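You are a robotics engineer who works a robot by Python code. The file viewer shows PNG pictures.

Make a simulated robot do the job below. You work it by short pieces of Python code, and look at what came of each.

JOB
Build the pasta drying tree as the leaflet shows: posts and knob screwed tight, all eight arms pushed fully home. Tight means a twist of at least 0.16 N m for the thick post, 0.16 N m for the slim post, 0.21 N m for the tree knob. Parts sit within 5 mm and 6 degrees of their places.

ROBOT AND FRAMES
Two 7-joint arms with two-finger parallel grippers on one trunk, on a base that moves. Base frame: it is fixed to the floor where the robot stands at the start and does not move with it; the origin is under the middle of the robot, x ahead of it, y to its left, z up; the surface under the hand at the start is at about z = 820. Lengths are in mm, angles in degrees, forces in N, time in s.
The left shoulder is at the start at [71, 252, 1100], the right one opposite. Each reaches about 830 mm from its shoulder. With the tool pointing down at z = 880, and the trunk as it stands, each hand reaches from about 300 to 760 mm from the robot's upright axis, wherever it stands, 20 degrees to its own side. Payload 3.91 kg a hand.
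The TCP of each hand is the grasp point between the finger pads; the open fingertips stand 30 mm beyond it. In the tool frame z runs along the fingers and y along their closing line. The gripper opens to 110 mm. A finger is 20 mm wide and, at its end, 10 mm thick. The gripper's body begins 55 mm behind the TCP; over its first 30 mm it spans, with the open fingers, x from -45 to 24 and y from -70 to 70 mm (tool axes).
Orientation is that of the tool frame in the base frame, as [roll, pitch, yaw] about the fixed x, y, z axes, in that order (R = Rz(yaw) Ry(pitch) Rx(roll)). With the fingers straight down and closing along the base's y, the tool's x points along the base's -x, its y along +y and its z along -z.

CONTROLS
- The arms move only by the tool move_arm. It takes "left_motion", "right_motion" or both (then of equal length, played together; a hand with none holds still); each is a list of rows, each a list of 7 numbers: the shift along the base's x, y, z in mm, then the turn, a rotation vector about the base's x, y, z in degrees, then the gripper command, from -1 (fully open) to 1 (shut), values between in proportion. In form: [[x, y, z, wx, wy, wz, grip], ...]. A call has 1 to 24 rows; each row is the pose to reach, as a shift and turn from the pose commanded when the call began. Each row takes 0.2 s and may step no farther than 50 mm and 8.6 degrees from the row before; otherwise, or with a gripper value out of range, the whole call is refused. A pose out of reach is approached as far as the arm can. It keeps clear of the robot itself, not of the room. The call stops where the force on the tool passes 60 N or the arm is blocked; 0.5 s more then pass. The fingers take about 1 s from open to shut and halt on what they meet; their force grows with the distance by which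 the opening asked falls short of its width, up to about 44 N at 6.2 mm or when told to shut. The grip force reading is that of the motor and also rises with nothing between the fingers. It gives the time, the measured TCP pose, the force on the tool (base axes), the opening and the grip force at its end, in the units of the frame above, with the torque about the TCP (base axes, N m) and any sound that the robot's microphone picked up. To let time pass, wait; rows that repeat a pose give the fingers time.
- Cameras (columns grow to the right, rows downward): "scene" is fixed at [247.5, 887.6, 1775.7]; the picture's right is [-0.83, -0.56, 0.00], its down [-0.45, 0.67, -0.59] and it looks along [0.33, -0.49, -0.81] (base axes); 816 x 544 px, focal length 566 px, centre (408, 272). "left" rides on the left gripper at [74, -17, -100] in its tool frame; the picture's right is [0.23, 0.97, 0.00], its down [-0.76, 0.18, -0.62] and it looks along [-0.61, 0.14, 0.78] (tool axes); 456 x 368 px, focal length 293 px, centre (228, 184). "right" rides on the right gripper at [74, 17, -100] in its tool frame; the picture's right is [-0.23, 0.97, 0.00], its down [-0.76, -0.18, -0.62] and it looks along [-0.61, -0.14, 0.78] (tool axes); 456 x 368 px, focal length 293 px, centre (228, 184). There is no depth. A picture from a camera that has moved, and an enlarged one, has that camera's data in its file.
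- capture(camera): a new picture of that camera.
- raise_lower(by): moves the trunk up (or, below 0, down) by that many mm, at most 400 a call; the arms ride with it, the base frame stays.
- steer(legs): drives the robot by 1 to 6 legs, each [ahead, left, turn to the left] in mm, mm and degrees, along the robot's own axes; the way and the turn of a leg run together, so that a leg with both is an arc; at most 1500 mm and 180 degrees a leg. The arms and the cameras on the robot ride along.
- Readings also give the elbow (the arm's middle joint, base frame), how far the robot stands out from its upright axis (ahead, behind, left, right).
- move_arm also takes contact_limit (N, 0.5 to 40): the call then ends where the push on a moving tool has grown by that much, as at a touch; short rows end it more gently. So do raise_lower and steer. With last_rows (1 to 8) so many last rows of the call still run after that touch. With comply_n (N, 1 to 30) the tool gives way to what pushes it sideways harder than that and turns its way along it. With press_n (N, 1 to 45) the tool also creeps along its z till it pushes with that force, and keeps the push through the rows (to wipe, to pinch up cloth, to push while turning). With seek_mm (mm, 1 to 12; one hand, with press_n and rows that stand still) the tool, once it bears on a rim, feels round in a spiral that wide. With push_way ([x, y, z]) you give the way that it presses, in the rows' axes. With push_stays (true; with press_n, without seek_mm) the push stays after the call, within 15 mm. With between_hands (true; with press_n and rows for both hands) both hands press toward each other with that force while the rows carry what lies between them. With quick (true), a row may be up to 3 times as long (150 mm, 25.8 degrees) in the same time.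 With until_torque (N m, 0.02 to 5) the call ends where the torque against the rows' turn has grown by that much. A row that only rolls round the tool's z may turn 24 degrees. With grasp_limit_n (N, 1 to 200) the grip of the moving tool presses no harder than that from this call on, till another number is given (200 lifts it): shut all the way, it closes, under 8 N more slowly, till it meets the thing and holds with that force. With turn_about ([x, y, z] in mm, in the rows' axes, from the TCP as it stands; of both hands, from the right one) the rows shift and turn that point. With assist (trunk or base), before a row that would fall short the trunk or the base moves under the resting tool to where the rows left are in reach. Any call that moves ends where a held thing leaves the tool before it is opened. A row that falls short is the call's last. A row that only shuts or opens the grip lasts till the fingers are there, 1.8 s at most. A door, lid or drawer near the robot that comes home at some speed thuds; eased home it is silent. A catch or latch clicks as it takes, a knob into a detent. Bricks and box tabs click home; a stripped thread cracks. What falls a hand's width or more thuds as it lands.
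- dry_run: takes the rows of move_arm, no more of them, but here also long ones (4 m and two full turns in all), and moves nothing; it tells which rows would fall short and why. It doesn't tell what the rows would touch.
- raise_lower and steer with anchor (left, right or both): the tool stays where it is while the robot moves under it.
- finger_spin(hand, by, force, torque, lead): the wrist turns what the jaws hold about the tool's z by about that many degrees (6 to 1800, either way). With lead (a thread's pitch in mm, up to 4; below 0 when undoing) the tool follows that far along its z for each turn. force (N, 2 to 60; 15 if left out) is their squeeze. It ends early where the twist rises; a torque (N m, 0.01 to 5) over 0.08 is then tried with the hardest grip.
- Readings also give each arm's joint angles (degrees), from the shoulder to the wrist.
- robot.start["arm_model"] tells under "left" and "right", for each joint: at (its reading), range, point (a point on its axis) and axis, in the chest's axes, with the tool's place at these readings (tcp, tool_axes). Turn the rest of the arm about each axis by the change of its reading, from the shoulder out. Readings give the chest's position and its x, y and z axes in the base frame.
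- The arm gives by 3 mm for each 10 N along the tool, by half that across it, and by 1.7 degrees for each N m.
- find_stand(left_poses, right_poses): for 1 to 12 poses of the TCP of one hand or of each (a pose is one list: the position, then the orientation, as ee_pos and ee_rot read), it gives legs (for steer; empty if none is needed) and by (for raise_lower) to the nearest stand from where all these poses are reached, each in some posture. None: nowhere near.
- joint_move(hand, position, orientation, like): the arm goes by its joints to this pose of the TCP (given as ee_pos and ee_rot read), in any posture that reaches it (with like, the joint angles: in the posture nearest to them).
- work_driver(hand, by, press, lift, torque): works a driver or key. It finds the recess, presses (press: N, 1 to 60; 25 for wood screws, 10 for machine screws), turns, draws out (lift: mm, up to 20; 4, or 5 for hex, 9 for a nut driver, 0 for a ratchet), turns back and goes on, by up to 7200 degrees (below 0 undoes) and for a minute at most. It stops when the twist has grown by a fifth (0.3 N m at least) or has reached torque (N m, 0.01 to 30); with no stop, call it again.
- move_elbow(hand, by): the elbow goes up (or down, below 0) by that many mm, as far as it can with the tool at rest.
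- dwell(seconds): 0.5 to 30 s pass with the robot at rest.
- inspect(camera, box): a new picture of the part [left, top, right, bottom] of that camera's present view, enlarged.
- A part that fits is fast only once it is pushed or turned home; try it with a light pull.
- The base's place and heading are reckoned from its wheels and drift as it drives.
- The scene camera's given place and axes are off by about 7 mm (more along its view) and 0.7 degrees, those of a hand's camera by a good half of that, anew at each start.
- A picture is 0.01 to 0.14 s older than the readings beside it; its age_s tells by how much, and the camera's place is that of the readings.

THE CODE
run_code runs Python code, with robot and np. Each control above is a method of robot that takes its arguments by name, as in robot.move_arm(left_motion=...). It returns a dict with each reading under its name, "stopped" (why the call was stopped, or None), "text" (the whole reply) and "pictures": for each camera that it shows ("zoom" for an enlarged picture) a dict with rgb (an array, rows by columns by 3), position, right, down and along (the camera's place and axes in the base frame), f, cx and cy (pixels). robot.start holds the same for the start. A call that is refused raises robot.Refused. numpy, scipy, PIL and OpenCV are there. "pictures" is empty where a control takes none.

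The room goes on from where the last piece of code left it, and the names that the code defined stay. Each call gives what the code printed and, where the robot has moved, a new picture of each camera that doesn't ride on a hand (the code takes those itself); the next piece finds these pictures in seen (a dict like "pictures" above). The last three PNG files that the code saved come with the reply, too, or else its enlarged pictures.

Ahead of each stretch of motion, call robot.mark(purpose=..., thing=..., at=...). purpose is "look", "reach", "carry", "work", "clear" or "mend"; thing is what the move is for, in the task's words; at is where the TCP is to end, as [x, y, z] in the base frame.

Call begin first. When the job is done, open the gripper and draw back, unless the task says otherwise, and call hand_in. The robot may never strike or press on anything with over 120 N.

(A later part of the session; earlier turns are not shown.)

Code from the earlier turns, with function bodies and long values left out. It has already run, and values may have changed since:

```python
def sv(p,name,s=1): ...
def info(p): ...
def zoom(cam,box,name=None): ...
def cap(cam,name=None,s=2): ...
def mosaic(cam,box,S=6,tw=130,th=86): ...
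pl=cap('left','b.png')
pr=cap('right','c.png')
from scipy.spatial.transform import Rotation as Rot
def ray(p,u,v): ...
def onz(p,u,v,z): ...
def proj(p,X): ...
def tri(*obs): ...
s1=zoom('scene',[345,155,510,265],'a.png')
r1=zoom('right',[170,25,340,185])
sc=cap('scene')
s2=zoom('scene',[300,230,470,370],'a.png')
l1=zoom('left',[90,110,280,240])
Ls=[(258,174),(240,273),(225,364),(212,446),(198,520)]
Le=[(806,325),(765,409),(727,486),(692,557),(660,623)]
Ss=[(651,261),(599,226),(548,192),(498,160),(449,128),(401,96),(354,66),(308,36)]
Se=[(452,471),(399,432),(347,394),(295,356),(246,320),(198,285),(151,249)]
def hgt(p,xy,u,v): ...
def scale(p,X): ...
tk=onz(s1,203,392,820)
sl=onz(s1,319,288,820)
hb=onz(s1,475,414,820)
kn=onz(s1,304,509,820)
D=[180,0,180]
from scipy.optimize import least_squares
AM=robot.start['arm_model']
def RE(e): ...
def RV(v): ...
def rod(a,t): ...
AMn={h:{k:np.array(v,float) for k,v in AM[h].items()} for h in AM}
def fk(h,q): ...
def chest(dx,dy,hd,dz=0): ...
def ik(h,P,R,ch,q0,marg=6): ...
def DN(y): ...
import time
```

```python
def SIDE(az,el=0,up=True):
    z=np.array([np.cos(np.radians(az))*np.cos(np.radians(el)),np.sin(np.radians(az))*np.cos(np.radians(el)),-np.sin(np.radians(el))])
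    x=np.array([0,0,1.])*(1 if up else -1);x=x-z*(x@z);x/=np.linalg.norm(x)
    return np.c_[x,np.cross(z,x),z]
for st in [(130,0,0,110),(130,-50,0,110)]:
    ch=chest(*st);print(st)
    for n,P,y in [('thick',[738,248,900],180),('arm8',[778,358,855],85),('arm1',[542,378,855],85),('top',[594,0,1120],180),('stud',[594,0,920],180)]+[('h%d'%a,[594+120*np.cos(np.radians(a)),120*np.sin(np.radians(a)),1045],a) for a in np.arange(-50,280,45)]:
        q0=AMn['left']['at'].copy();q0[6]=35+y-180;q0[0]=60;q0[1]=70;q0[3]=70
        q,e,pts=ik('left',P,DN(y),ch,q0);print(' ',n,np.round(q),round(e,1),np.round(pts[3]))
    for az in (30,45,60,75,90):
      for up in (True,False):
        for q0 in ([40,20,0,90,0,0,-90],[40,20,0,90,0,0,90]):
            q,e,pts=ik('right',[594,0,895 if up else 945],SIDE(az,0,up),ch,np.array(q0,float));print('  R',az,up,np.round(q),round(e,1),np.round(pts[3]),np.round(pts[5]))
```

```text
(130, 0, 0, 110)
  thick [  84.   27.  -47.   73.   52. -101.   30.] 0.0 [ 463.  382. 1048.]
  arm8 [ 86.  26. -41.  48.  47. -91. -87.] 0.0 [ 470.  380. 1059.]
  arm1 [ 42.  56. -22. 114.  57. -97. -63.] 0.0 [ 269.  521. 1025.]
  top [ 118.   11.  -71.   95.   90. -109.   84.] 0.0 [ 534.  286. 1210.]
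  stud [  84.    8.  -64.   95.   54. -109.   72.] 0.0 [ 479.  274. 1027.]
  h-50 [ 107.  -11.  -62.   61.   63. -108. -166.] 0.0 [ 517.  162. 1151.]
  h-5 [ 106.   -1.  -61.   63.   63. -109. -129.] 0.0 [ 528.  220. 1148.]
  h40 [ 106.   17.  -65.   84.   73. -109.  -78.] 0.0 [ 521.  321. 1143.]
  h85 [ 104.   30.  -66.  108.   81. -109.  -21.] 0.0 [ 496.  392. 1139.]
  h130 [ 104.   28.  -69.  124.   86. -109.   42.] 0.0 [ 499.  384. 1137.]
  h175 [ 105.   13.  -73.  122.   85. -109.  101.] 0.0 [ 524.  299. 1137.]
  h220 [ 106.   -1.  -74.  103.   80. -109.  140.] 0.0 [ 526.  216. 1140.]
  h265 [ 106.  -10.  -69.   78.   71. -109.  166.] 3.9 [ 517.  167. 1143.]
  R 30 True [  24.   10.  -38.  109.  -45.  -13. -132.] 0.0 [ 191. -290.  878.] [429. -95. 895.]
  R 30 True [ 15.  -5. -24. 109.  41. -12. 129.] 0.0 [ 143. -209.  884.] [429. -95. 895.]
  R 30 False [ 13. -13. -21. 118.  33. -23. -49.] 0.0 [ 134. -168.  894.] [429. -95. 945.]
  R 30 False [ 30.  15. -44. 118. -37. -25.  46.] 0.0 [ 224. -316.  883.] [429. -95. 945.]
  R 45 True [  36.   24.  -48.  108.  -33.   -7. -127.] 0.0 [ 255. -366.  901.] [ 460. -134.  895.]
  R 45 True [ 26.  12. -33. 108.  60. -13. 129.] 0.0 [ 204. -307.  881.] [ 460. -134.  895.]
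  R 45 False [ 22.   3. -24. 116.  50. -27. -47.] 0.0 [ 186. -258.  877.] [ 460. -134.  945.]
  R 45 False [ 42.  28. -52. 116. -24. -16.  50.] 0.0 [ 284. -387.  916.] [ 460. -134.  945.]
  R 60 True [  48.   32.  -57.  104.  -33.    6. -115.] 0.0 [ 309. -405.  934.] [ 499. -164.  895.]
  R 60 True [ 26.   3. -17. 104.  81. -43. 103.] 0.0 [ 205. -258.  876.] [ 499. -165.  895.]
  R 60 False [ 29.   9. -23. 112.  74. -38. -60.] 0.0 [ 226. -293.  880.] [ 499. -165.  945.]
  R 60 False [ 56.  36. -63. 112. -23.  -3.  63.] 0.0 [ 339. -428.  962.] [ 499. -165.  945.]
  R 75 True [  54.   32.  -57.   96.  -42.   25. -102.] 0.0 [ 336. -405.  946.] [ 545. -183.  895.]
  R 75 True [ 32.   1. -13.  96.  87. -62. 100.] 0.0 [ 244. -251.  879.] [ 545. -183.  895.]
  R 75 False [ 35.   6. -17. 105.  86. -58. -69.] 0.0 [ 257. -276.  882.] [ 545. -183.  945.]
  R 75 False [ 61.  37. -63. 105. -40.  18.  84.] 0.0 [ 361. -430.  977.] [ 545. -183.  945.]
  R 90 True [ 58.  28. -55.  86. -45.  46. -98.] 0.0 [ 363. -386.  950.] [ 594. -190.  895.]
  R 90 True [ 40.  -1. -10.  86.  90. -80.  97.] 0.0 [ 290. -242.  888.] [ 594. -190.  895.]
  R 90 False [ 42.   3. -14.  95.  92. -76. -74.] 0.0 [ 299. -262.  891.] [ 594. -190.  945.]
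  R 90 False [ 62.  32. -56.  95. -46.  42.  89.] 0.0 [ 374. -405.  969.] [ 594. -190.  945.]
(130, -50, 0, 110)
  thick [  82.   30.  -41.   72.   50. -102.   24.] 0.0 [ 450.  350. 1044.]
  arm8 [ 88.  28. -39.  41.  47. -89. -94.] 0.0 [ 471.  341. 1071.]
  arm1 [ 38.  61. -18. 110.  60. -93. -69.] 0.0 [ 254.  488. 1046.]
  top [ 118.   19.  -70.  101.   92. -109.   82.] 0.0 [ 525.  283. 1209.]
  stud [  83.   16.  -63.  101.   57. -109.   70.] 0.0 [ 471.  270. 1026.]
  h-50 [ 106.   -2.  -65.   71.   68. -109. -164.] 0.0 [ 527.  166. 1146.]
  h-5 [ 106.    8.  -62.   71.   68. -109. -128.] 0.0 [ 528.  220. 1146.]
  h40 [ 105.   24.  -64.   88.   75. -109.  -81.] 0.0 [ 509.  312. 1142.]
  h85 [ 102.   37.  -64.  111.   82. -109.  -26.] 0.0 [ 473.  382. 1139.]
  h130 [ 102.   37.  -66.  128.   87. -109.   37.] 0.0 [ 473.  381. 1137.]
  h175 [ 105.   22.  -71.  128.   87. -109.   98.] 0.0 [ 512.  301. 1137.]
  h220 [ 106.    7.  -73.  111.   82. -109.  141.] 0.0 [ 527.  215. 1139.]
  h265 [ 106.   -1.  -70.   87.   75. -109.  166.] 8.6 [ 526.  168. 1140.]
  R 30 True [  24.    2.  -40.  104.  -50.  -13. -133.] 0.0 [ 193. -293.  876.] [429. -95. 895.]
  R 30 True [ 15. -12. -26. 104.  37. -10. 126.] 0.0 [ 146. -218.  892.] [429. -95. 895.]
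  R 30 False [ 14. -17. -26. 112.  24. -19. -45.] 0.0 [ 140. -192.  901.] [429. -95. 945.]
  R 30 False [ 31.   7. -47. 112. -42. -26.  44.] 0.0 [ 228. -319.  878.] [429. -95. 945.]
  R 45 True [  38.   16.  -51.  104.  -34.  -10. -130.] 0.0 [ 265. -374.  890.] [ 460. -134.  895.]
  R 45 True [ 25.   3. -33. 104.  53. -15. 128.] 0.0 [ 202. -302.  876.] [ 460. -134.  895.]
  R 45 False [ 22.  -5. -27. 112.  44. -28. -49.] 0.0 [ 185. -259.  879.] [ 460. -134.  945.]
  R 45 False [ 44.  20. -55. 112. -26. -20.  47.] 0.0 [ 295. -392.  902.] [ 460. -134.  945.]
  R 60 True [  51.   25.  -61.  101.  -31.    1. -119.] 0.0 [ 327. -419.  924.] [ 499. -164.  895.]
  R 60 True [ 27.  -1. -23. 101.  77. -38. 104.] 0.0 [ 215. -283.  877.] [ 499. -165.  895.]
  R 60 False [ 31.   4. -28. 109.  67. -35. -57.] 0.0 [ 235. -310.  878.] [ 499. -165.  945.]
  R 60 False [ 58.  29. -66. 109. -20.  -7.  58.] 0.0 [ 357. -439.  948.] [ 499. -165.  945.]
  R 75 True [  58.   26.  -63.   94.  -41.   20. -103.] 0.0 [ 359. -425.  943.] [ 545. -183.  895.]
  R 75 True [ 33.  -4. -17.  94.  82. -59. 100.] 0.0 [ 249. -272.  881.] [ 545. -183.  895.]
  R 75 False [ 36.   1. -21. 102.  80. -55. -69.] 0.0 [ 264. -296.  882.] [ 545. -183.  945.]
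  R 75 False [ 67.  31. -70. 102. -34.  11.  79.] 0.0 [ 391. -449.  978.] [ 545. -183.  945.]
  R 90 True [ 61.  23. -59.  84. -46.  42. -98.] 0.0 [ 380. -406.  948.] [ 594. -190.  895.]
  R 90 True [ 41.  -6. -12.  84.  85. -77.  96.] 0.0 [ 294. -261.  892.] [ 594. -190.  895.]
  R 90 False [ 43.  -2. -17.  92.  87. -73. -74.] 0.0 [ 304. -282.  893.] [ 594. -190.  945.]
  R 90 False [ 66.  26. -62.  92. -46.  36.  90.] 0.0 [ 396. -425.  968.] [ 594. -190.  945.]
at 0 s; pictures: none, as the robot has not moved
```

```python
last=robot.start
def show(r,hs=('left','right')):
    global last
    last=r
    print('t',r['t'],'stopped:',r['stopped'])
    for h in hs:
        if h+'_ee_pos' in r: print(' ',h,r[h+'_ee_pos'],r[h+'_ee_rot'],'F',r[h+'_ft_force'],'T',r[h+'_ft_torque'],'w',r[h+'_grip_width'],r[h+'_grasp_force'],'q',r.get(h+'_joint angles'),'el',r.get(h+'_elbow'))
    known=set(robot.start.keys())
    for k in r:
        if k not in known: print(' ',k,r[k])
robot.mark(purpose='reach',thing='thick post',at=[738,248,900])
r=robot.raise_lower(by=100);print(r['text']);last=r
```

```text
t: 1.8
left_ee_pos: [401.9, 398.8, 1171.8]
left_ee_rot: [-179.9, 0.0, -179.9]
left_ft_force: [0.2, 0.3, -0.1]
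left_ft_torque: [-0.02, -0.02, -0.03]
left_grip_width: 109.9
left_grasp_force: 0.0
left_joint angles: [1.4, 122.7, 23.6, 109.2, 120.9, -83.4, 29.1]
left_elbow: [119.5, 526.4, 1385.0]
right_ee_pos: [498.3, -10.0, 1181.7]
right_ee_rot: [-180.0, 0.0, -179.9]
right_ft_force: [-0.1, -0.1, -0.1]
right_ft_torque: [0.02, 0.03, 0.01]
right_grip_width: 110.0
right_grasp_force: 0.1
right_joint angles: [118.2, 8.2, -75.2, 75.2, -84.2, 108.2, -110.9]
right_elbow: [367.0, -270.6, 1277.3]
trunk travel left (down, up): [-465.0, 50.0]
robot x, y, heading: [-0.7, 0.1, -0.1]
stands out: [547.0, 280.0, 606.0, 343.0]
chest position: [22.3, 0.4, 1215.2]
chest axes: [[0.95, -0.0001, -0.3123], [0.0, 1.0, -0.0002], [0.3123, 0.0001, 0.95]]
at 2 s; pictures: scene
```

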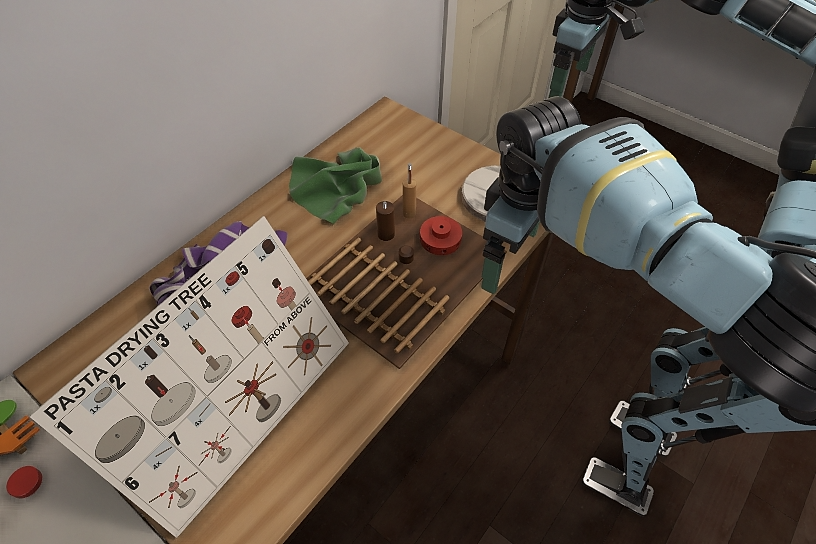

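```python
def camtool(r,h,p):
    R=RE(r[h+'_ee_rot']);t=R.T@(np.array(p['position'])-r[h+'_ee_pos']);C=R.T@np.c_[p['right'],p['down'],p['along']]
    return t,Rot.from_matrix(C).as_euler('xyz',degrees=True)
print(camtool(robot.start,'left',pl),camtool(robot.start,'right',pr))
print(camtool(last,'left',cap('left')),camtool(last,'right',cap('right')))
r=robot.steer(legs=[[175,0,0]]);print(r['text']);last=r
pl2=cap('left','a.png');pr2=cap('right','b.png')
print(camtool(last,'left',pl2),camtool(last,'right',pr2))
print(robot.capture(camera='left')['text'])
print(pl2['position'],pl2['right'])
```

```text
(array([ 72.06, -18.17, -99.33]), array([-38.54,   0.07,  76.98])) (array([  73.57,   16.53, -100.7 ]), array([-38.49,  -0.06, 103.3 ]))
(array([  72.03,  -16.75, -101.47]), array([-38.54,   0.03,  76.94])) (array([  71.87,   18.73, -102.1 ]), array([-38.45,  -0.11, 103.18]))
t: 3.7
left_ee_pos: [574.9, 398.2, 1172.7]
left_ee_rot: [-179.9, 0.1, -179.9]
left_ft_force: [0.3, 0.4, -0.5]
left_ft_torque: [0.02, 0.04, -0.02]
left_grip_width: 109.9
left_grasp_force: 0.1
left_joint angles: [1.7, 122.6, 23.5, 109.3, 120.8, -83.5, 29.1]
left_elbow: [293.8, 524.7, 1380.3]
right_ee_pos: [672.9, -10.7, 1183.6]
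right_ee_rot: [-180.0, 0.1, -179.9]
right_ft_force: [-0.6, -0.2, 0.1]
right_ft_torque: [0.01, 0.01, 0.02]
right_grip_width: 110.0
right_grasp_force: 0.1
right_joint angles: [118.3, 8.2, -75.2, 75.2, -84.2, 108.1, -110.8]
right_elbow: [542.1, -272.1, 1274.5]
trunk travel left (down, up): [-465.0, 50.0]
robot x, y, heading: [170.3, 0.8, 0.3]
stands out: [547.0, 280.0, 606.0, 343.0]
chest position: [194.6, -0.5, 1215.6]
chest axes: [[0.9499, -0.0007, -0.3127], [0.0008, 1.0, 0.0], [0.3127, -0.0002, 0.9499]]
(array([  69.75,  -16.76, -101.49]), array([-38.49,  -0.01,  76.95])) (array([  73.7 ,   15.73, -100.43]), array([-38.46,  -0.05, 103.31]))
taken
[ 505.   381.5 1274.1] [-0.23  0.97 -0.  ]
at 4 s; pictures: scene, a.png, b.png
```

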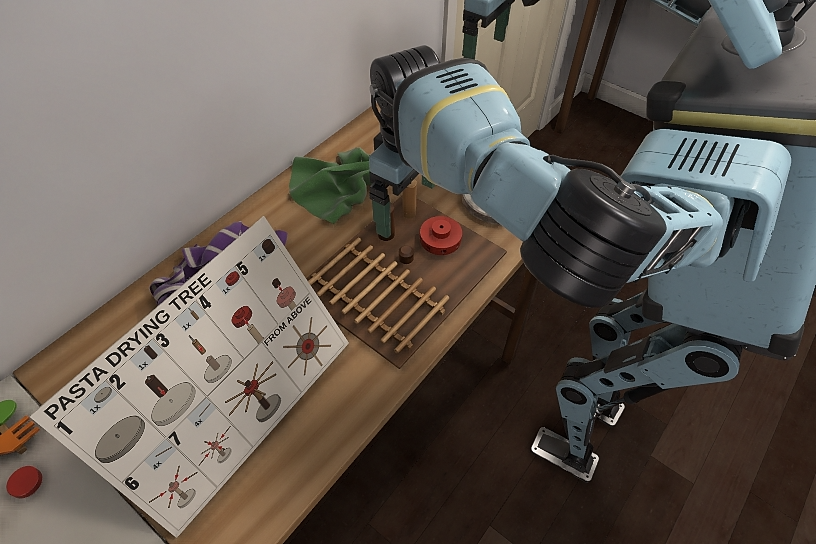

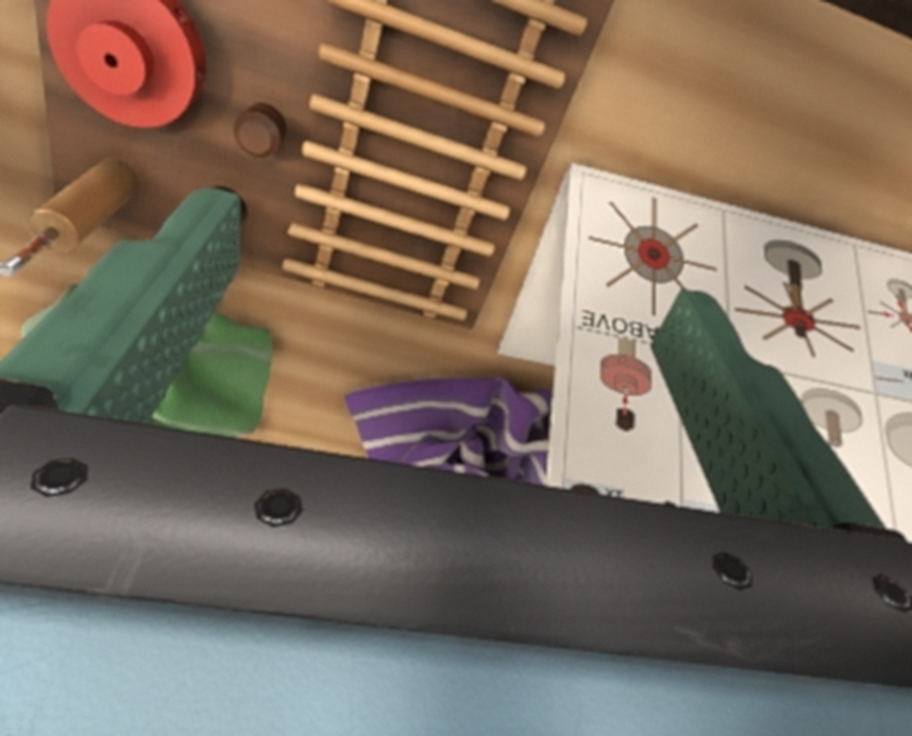

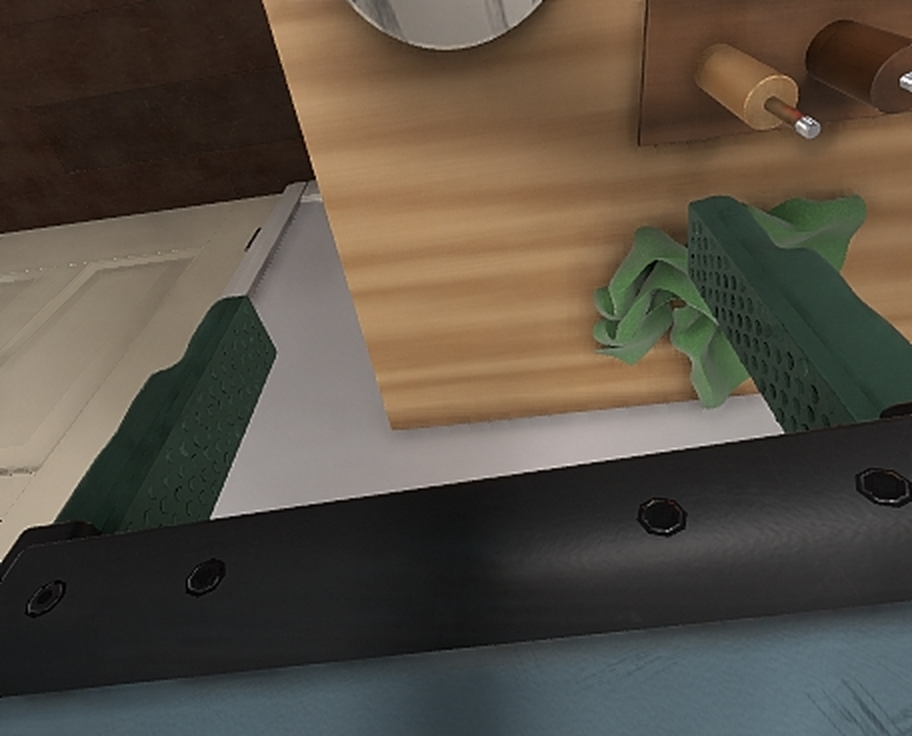

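```python
def fkbase(r,h):
    p,R,_=fk(h,r[h+'_joint angles']);C=np.array(r['chest axes']).T
    return C@p+r['chest position'],C@R
def hires(cam,S=4,box=None):
    b=robot.capture(camera=cam)['pictures'][cam];H,W=b['rgb'].shape[:2]
    box=box or [0,0,W,H]
    im=mosaic(cam,box,S=S,tw=W//S,th=H//S)
    p=dict(b);p['rgb']=im;p['f']=b['f']*S;p['cx']=(b['cx']-box[0])*S;p['cy']=(b['cy']-box[1])*S
    p['r']=last;p['cam']=cam
    return p
V={}
t0=time.time();V['L0']=hires('left');V['R0']=hires('right');print(time.time()-t0)
sv(V['L0'],'a.png');sv(V['R0'],'b.png')
for h in ('left','right'):
    p,R=fkbase(last,h);print(p,Rot.from_matrix(R).as_euler('xyz',degrees=True))
```

```text
23.065191507339478
[ 575.14  398.84 1173.65] [-179.93   -0.02 -179.9 ]
[ 671.85  -10.06 1183.58] [-179.98    0.06  179.98]
at 4 s; pictures: a.png, b.png
```

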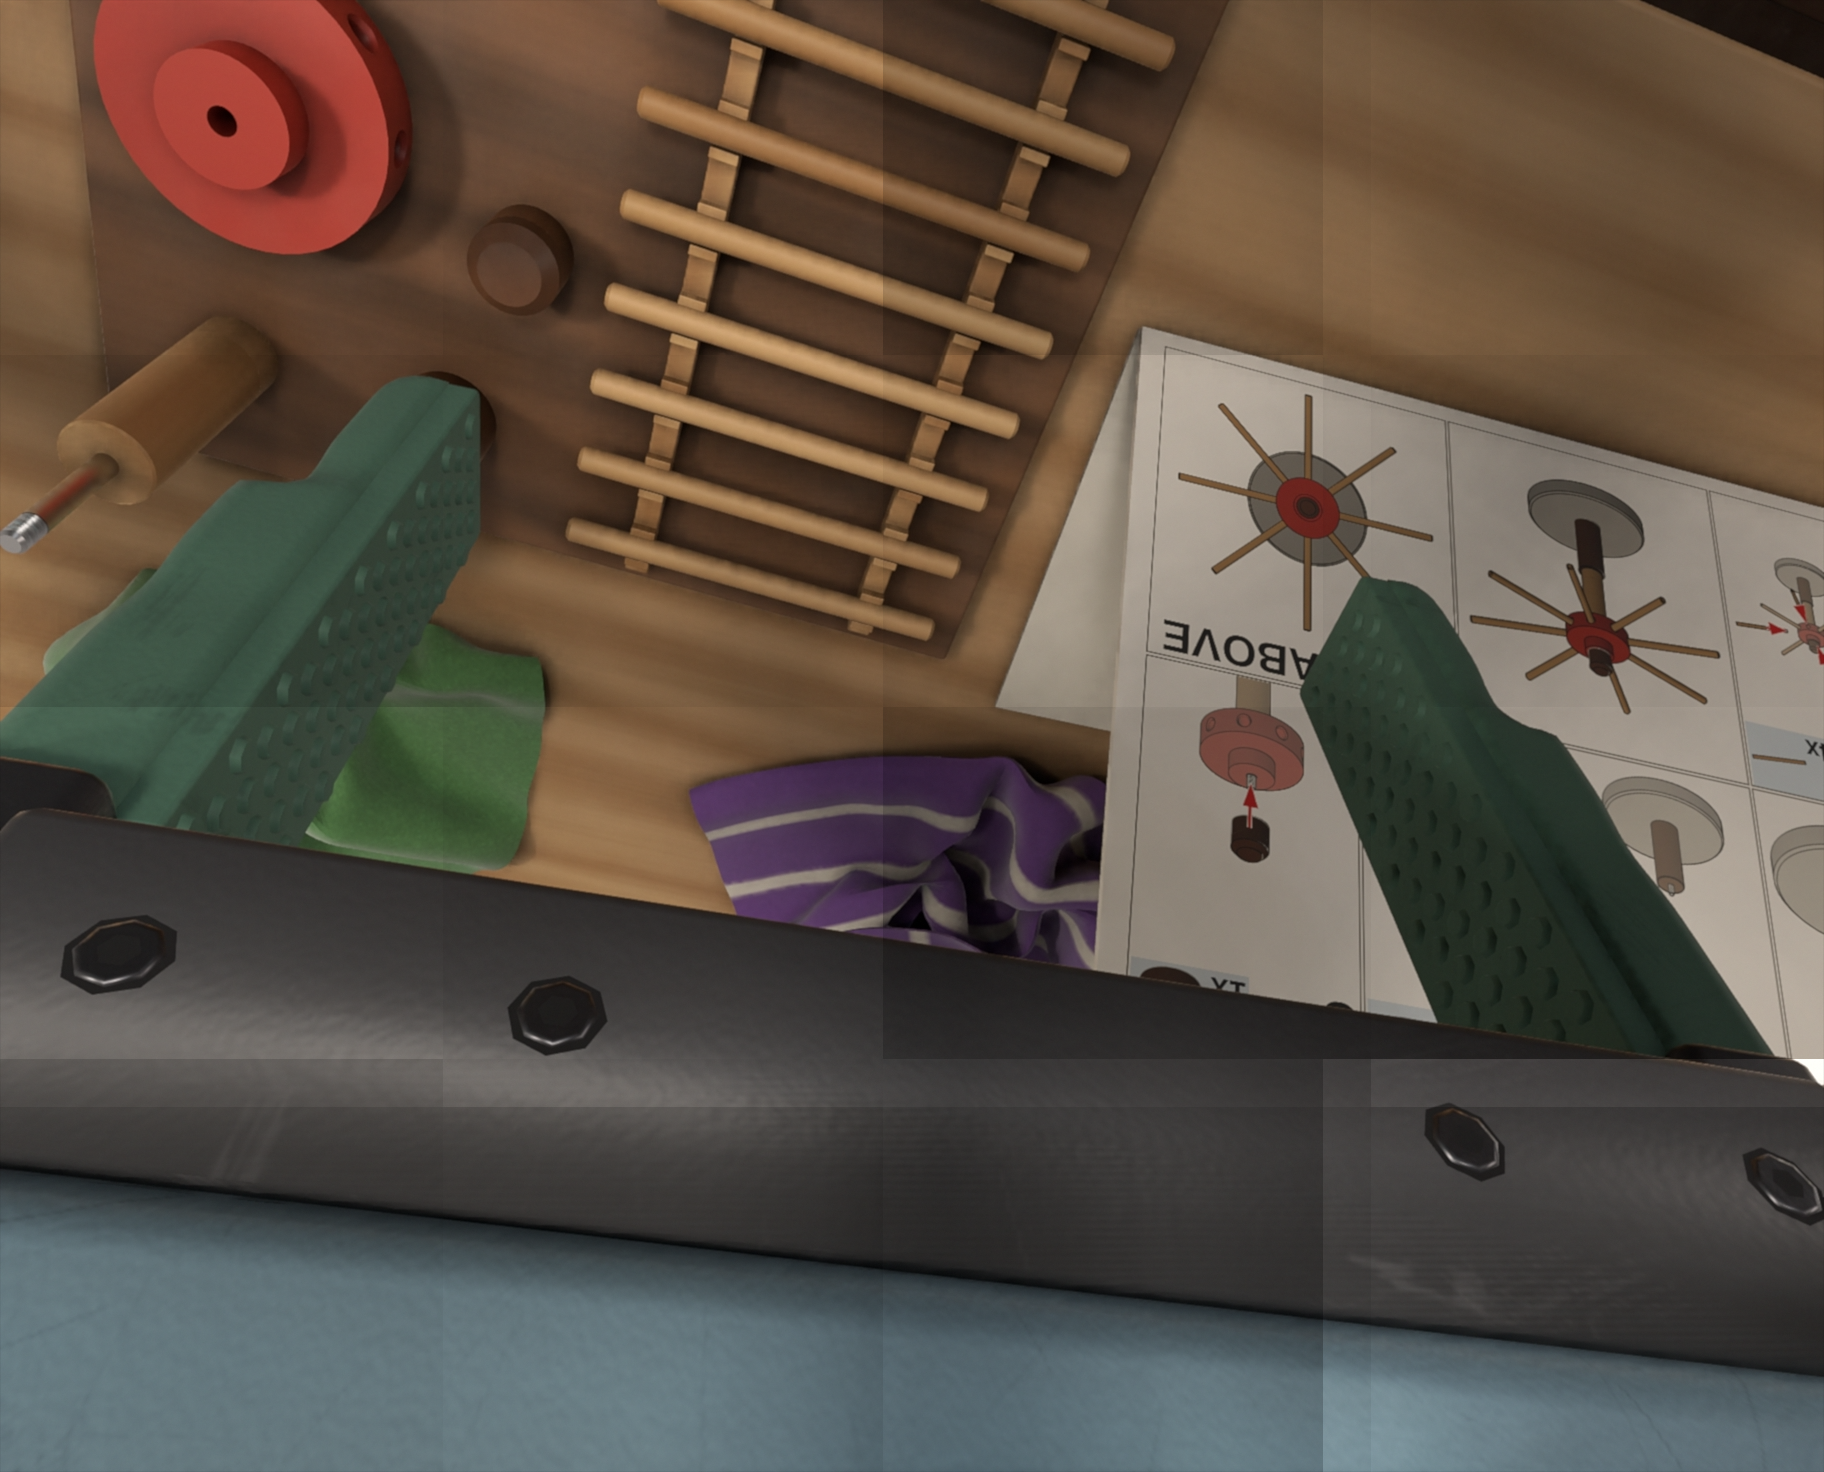

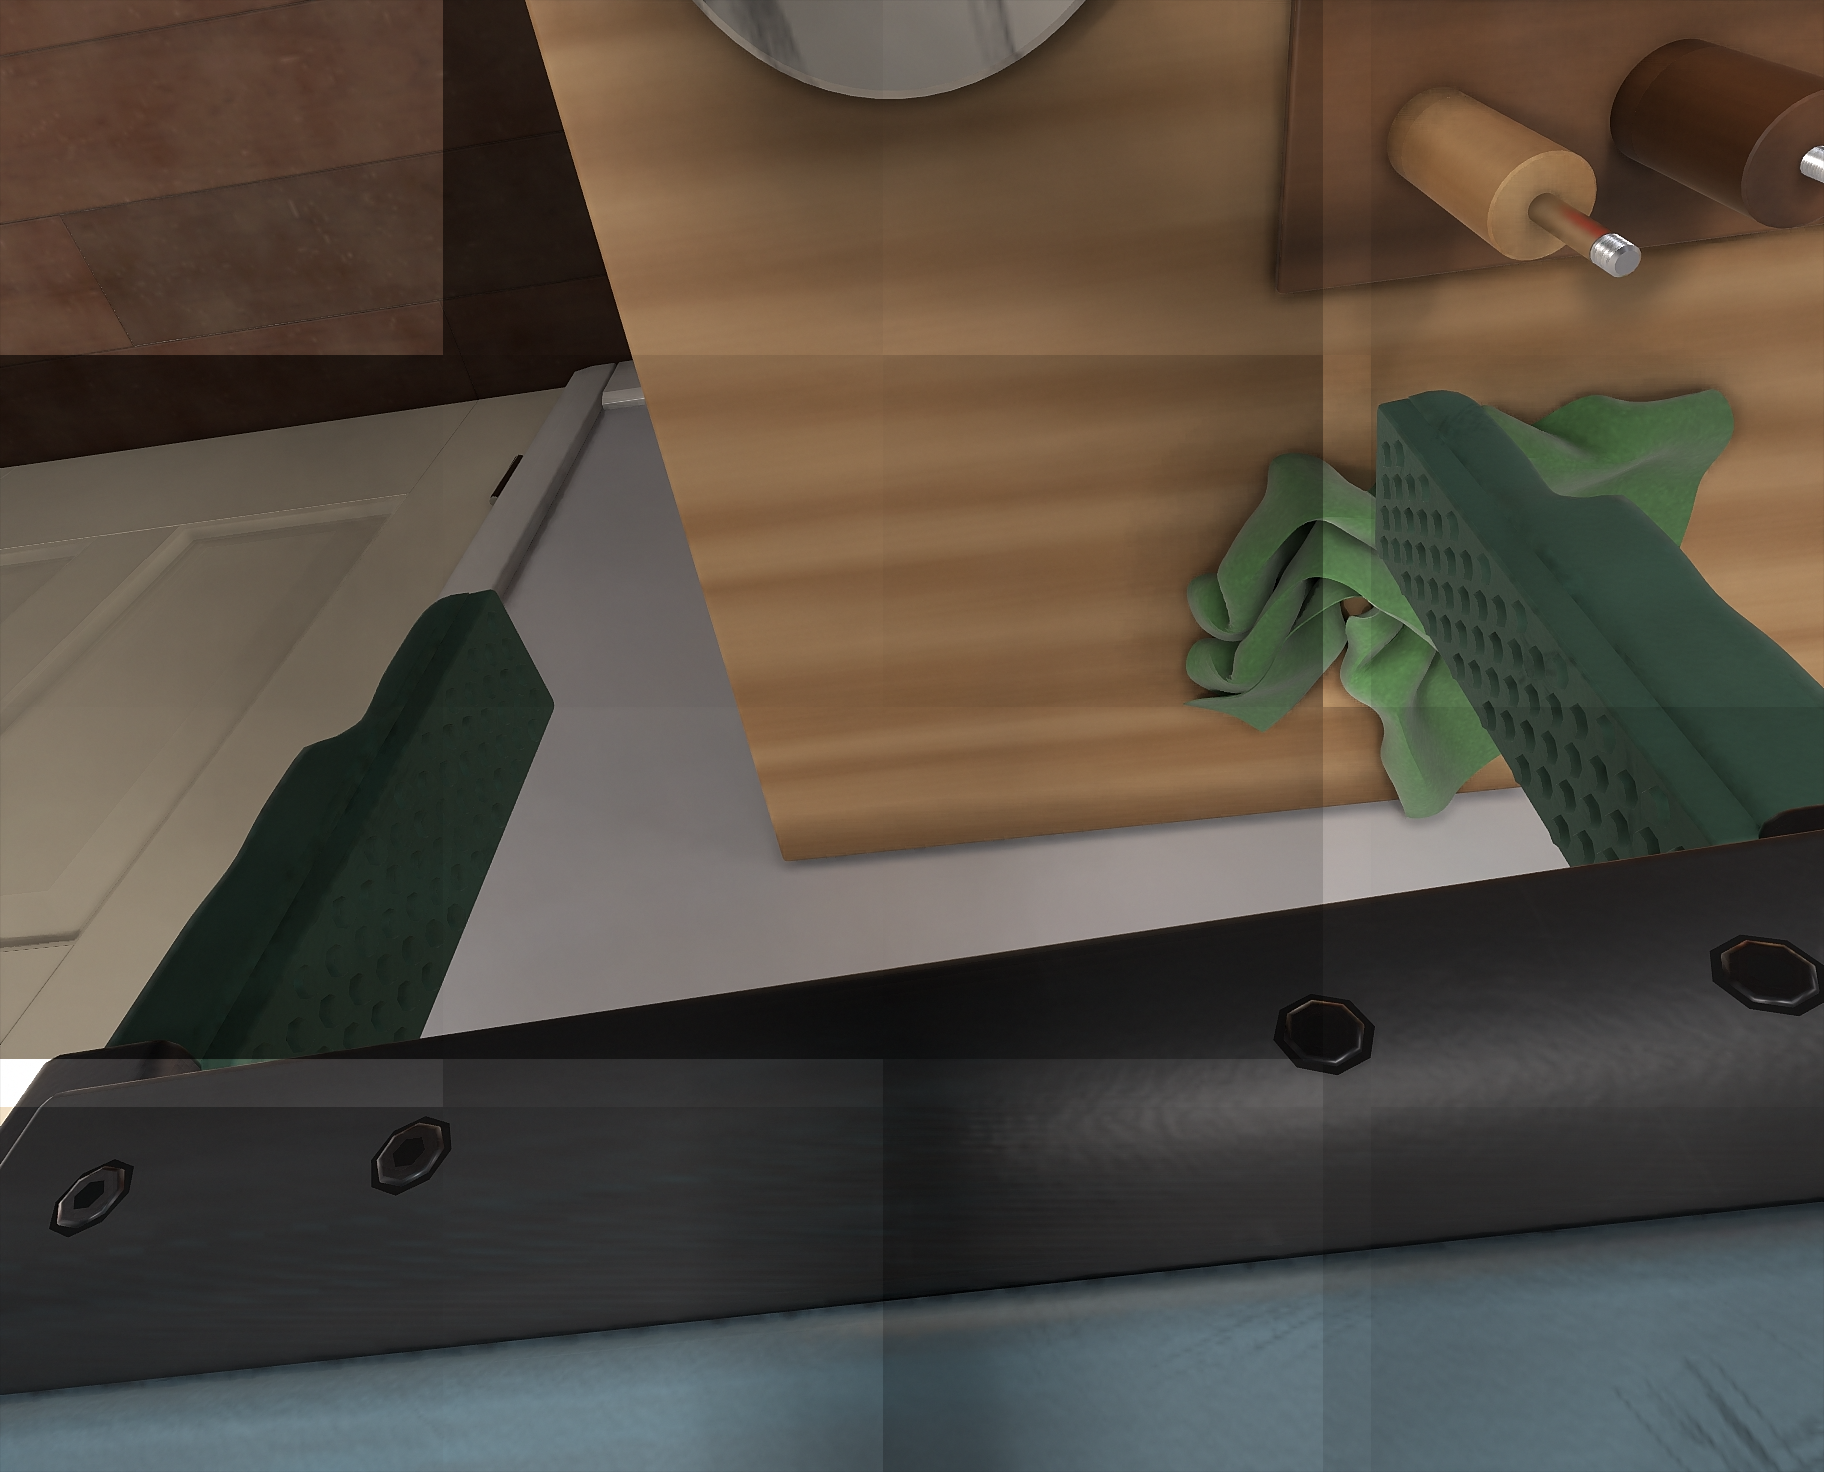

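```python
NOM={'left':(np.array([73.6,-17.2,-100.]),RE([-38.5,0,76.9])),'right':(np.array([73.6,17.2,-100.]),RE([-38.5,0,103.1]))}
def rayT(h,u,v,S=4,cal=None):
    t,C=(cal or NOM)[h];d=C@np.array([(u/S-228)/292.8,(v/S-184)/292.8,1]);return t,d
FT={'left':[(479,391,-55),(481,530,-55),(1366,576,55),(1300,688,55)],'right':[(495,590,-55),(555,706,-55),(1379,405,55),(1376,543,55)]}
for h in FT:
    for u,v,y in FT[h]:
        t,d=rayT(h,u,v);print(h,t+d*(y-t[1])/d[1])
print(V['L0']['f'])
print(tri((V['L0'],12,541),(V['R0'],1624,262)),tri((V['L0'],104,466),(V['R0'],1542,206)))
CMD={h:[ (fkbase(last,h)[0]+np.array(last[h+'_ee_pos']))/2, RE(last[h+'_ee_rot']), -1.0] for h in ('left','right')}
def G(w): return float(np.clip(1-2*w/110,-1,1))
def plan(h,wps,vmax=42,wmax=7.8,n=None,smooth=True,blend=30):
    """wps: list of (pos,R,grip); returns absolute poses, corners rounded, eased ends"""
    P=[CMD[h][0]];Rs=[CMD[h][1]];g=[CMD[h][2]]
    for p,R,gr in wps:
        P.append(P[-1] if p is None else np.array(p,float));Rs.append(Rs[-1] if R is None else R);g.append(g[-1] if gr is None else gr)
    P=np.array(P);rv=[Rot.from_matrix(Rs[i+1]@Rs[i].T).as_rotvec(degrees=True) for i in range(len(wps))]
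    T=np.r_[0,np.cumsum([max(np.linalg.norm(P[i+1]-P[i])/vmax,np.linalg.norm(rv[i])/wmax,.05) for i in range(len(wps))])]
    def at(s):
        s=np.clip(s,0,T[-1]);i=min(np.searchsorted(T,s,'right')-1,len(wps)-1);a=(s-T[i])/(T[i+1]-T[i])
        return P[i]+a*(P[i+1]-P[i]),RV(a*rv[i])@Rs[i],g[i]+a*(g[i+1]-g[i])
    if n is None: n=int(np.ceil(T[-1]+(1 if smooth else 0)-1e-6))
    w=np.ones(n)
    if smooth and n>2: w[0]=w[-1]=.5
    out=[]
    for s in np.cumsum(w)/w.sum()*T[-1]:
        p,R,gr=at(s);b=min(blend/vmax,s,T[-1]-s)
        if b>1e-6: p=np.mean([at(s+k)[0] for k in np.linspace(-b,b,9)],0)
        out.append((p,R,gr))
    return out
def rows(h,poses):
    return [[*map(float,p-CMD[h][0]),*map(float,Rot.from_matrix(R@CMD[h][1].T).as_rotvec(degrees=True)),float(np.clip(g,-1,1))] for p,R,g in poses]
LOG=[]
def run(pl,quiet=False,**kw):
    n=len(next(iter(pl.values())));k=int(np.ceil(n/24));m=int(np.ceil(n/k))
    for i in range(0,n,m):
        r=robot.move_arm(**{h+'_motion':rows(h,pl[h][i:i+m]) for h in pl},**kw)
        for h in pl: CMD[h]=list(pl[h][i:i+m][-1])
        if r['stopped']: break
    global last
    last={**last,**r} if False else r
    if not quiet or r['stopped']: show(r,tuple(pl))
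    for h in pl:
        p,R=fkbase(r,h);print('  ',h,'read-cmd',r[h+'_ee_pos']-CMD[h][0],'fk-cmd',p-CMD[h][0],'rot',Rot.from_matrix(RE(r[h+'_ee_rot'])@CMD[h][1].T).as_rotvec(degrees=True))
        LOG.append((h,CMD[h][0].copy(),np.array(r[h+'_ee_pos']),p,np.array(r['chest position'])))
    return r
def go(h,wps,pk={},**kw): return run({h:plan(h,wps,**pk)},**kw)
def both(lw,rw):
    n=max(len(plan('left',lw)),len(plan('right',rw)));return {'left':plan('left',lw,n=n),'right':plan('right',rw,n=n)}
def dry(pl):
    n=len(next(iter(pl.values())));idx=np.unique(np.linspace(0,n-1,min(n,24)).round().astype(int))
    print(n,robot.dry_run(**{h+'_motion':rows(h,[pl[h][i] for i in idx]) for h in pl})['text'])
az=50;dR=np.array([np.cos(np.radians(az)),np.sin(np.radians(az)),0])
Pw=np.array([594,0,905])-125*dR
pl_=both([([730,255,1010],DN(110),G(70))],[([560,-110,1060],SIDE(30,50,False)@RE([0,0,-90]),-1),(Pw,SIDE(az,0),-1)])
dry(pl_)
pl_=both([([730,255,1010],DN(110),G(70))],[([560,-110,1060],SIDE(30,50,False)@RE([0,0,90]),-1),(Pw,SIDE(az,0),-1)])
dry(pl_)
print(Rot.from_matrix(SIDE(az,0)@CMD['right'][1].T).as_rotvec(degrees=True),Rot.from_matrix(SIDE(az,0,False)@CMD['right'][1].T).as_rotvec(degrees=True))
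```

```text
left [  8.72 -55.    34.62]
left [-10.91 -55.    35.69]
left [13.1  55.   26.71]
left [-5.48 55.   27.82]
right [  6.85 -55.    33.35]
right [-12.64 -55.    33.02]
right [12.43 55.   21.83]
right [-5.1  55.   22.12]
1171.2
(array([730.78, 162.44, 970.69]), [0.6300131902863966, 0.6300131902860021]) (array([730.3 , 162.39, 920.75]), [0.07584180918715577, 0.07584180918693531])
31 right hand would fall short: row 13, 14, 15, 16, 17, 18, 19, 20 (row 13: joint 4, 7 at its end (1 is at the shoulder); short by 9.0 mm and 6.0 degrees; another posture of the arm reaches the last pose; with assist the robot looks for a place from which the rows are in reach)
23 right hand would fall short: row 11, 12, 13, 14, 15, 16 (row 11: joint 4 at its end (1 is at the shoulder); short by 12.0 mm and 7.0 degrees; another posture of the arm reaches the last pose; with assist the robot looks for a place from which the rows are in reach)
[ 97.61  45.62 -97.52] [ 39.07 -83.59  38.99]
at 4 s; pictures: scene
```

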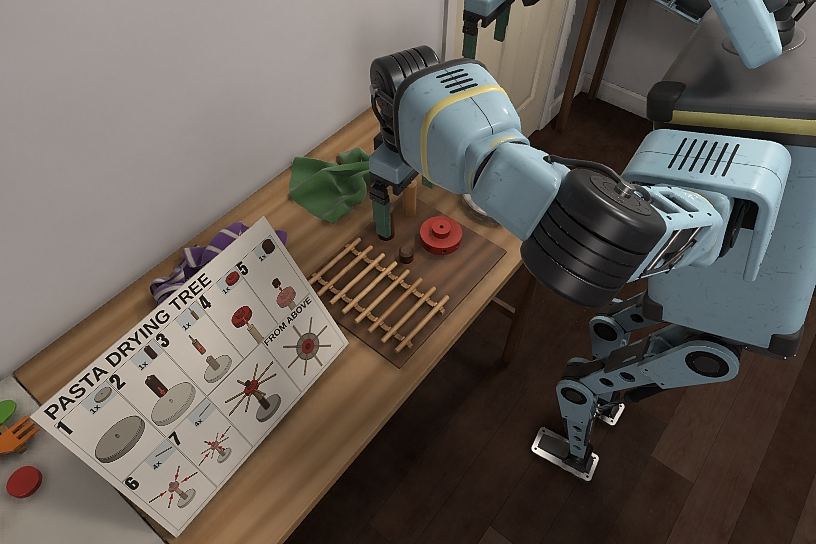

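```python
def U(a): return np.array([np.cos(np.radians(a)),np.sin(np.radians(a)),0])
def chnow(): return np.array(last['chest position']),np.array(last['chest axes']).T
def simik(h,poses,every=3):
    q=np.array(last[h+'_joint angles'],float)
    for i,(p,R,g) in enumerate(poses):
        q,e,pts=ik(h,p,R,chnow(),q,marg=3)
        if i%every==0 or i==len(poses)-1: print(i,np.round(q),round(e,1),'el',np.round(pts[3]),'wr',np.round(pts[5]))
for az in (60,70,80):
    Pw=np.array([594,0,915])-110*U(az)
    pl_=both([([730,255,1010],DN(110),G(70))],[(Pw,SIDE(az,0),-1)])
    dry(pl_);simik('right',pl_['right'],5)
```

```text
19 every row is in reach
0 [ 117.   10.  -74.   77.  -83.  107. -108.] 0.0 el [ 541. -282. 1266.] wr [ 673.  -21. 1366.]
5 [ 98.  29. -66.  98. -78.  84. -83.] 0.0 el [ 516. -387. 1164.] wr [ 659. -132. 1263.]
10 [ 72.  46. -61. 115. -78.  52. -70.] 0.0 el [ 425. -473. 1074.] wr [ 597. -222. 1126.]
15 [ 38.  52. -51. 121. -68.  18. -78.] 0.0 el [ 306. -501. 1006.] wr [ 499. -262.  980.]
18 [ 12.  41. -33. 120. -57.  17. -94.] 0.0 el [ 210. -459.  947.] wr [ 444. -260.  915.]
18 every row is in reach
0 [ 117.   10.  -74.   77.  -83.  107. -108.] 0.0 el [ 541. -282. 1266.] wr [ 674.  -21. 1365.]
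5 [ 97.  28. -66.  95. -75.  86. -85.] 0.0 el [ 516. -385. 1161.] wr [ 672. -136. 1256.]
10 [ 71.  45. -59. 110. -70.  56. -77.] 0.0 el [ 425. -469. 1067.] wr [ 619. -233. 1111.]
15 [ 35.  49. -46. 114. -52.  30. -92.] 0.0 el [ 300. -489.  990.] wr [ 524. -279.  957.]
17 [ 22.  45. -38. 112. -45.  28. -99.] 0.0 el [ 253. -473.  961.] wr [ 491. -282.  915.]
18 every row is in reach
0 [ 117.   10.  -74.   77.  -83.  107. -108.] 0.0 el [ 541. -281. 1266.] wr [ 675.  -21. 1365.]
5 [ 98.  26. -67.  91. -73.  89. -89.] 0.0 el [ 521. -375. 1165.] wr [ 687. -132. 1258.]
10 [ 74.  41. -60. 102. -65.  64. -83.] 0.0 el [ 442. -453. 1070.] wr [ 652. -230. 1113.]
15 [ 43.  47. -48. 105. -47.  44. -95.] 0.0 el [ 332. -480.  995.] wr [ 572. -288.  959.]
17 [  32.   45.  -43.  104.  -40.   41. -100.] 0.0 el [ 296. -473.  972.] wr [ 542. -295.  915.]
at 4 s; pictures: scene
```

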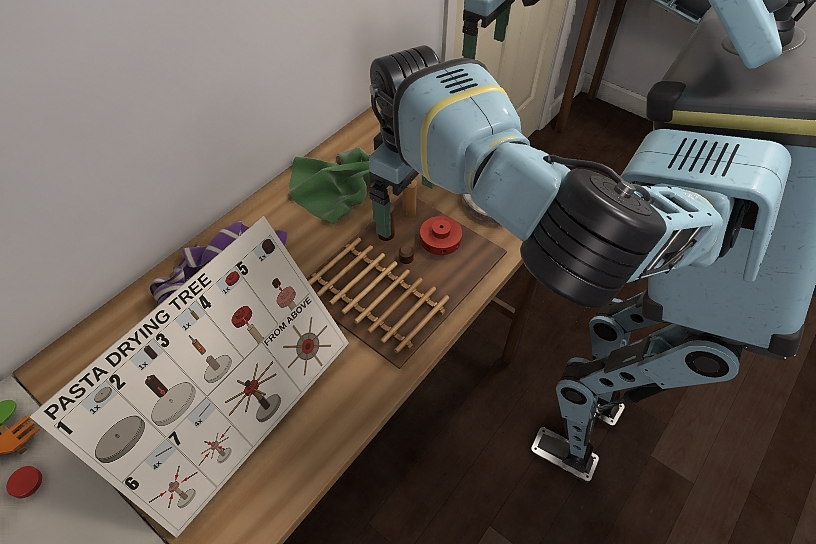

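```python
AZ=62.5
Pw=np.array([594,-3,915])-110*U(AZ)
robot.mark(purpose='reach',thing='thick post',at=[738,243,900])
r=run(both([([738,244,1000],DN(110),G(70))],[(Pw,SIDE(AZ,0),G(80))]))
def hires(cam,S=4,box=None):
    b=robot.capture(camera=cam)['pictures'][cam];H,W=b['rgb'].shape[:2]
    box=box or ([0,0,W,H] if cam=='scene' else [0,0,W,264])
    im=mosaic(cam,box,S=S,tw=W//S,th=H//S)
    p=dict(b);p['rgb']=im;p['f']=b['f']*S;p['cx']=(b['cx']-box[0])*S;p['cy']=(b['cy']-box[1])*S
    p['r']=last;p['cam']=cam
    if cam in CMD: p['cmd']=CMD[cam][0].copy()
    return p
V['L1']=hires('left');V['R1']=hires('right');sv(V['L1'],'a.png');sv(V['R1'],'b.png')
print(camtool(last,'left',V['L1']),camtool(last,'right',V['R1']),last['chest position'],last['robot x, y, heading'])
```

```text
t 8.1 stopped: None
  left [738.0, 244.5, 999.8] [-179.8, 0.2, 110.2] F [-0.3, -0.4, 0.3] T [-0.02, -0.01, -0.01] w 70.1 0.0 q [-54.0, 146.6, 56.9, 81.3, 109.5, -70.4, -29.6] el [496.3, 412.8, 1284.2]
  right [542.8, -99.9, 915.6] [-42.1, -89.8, -75.7] F [-0.9, 0.4, 0.5] T [0.01, -0.01, 0.01] w 78.8 0.1 q [16.0, 44.8, -36.9, 118.2, -45.3, 17.5, -102.4] el [229.2, -472.9, 958.5]
  left joints allow a turn about the tool's z of [140.0, -200.0]
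  right joints allow a turn about the tool's z of [360.0, -90.0]
   left read-cmd [ 0.   0.5 -0.2] fk-cmd [-0.16  2.3   0.44] rot [-0.26  0.12  0.2 ]
   right read-cmd [-0.41  0.67  0.6 ] fk-cmd [-0.41  0.28  1.03] rot [ 0.19  0.05 -0.3 ]
(array([  73.63,  -16.07, -100.2 ]), array([-38.54,   0.07,  76.85])) (array([  73.81,   18.88, -101.12]), array([-38.61,  -0.12, 103.12])) [194.7, 0.3, 1216.3] [170.6, 0.8, 0.3]
at 8 s; pictures: scene, a.png, b.png
```

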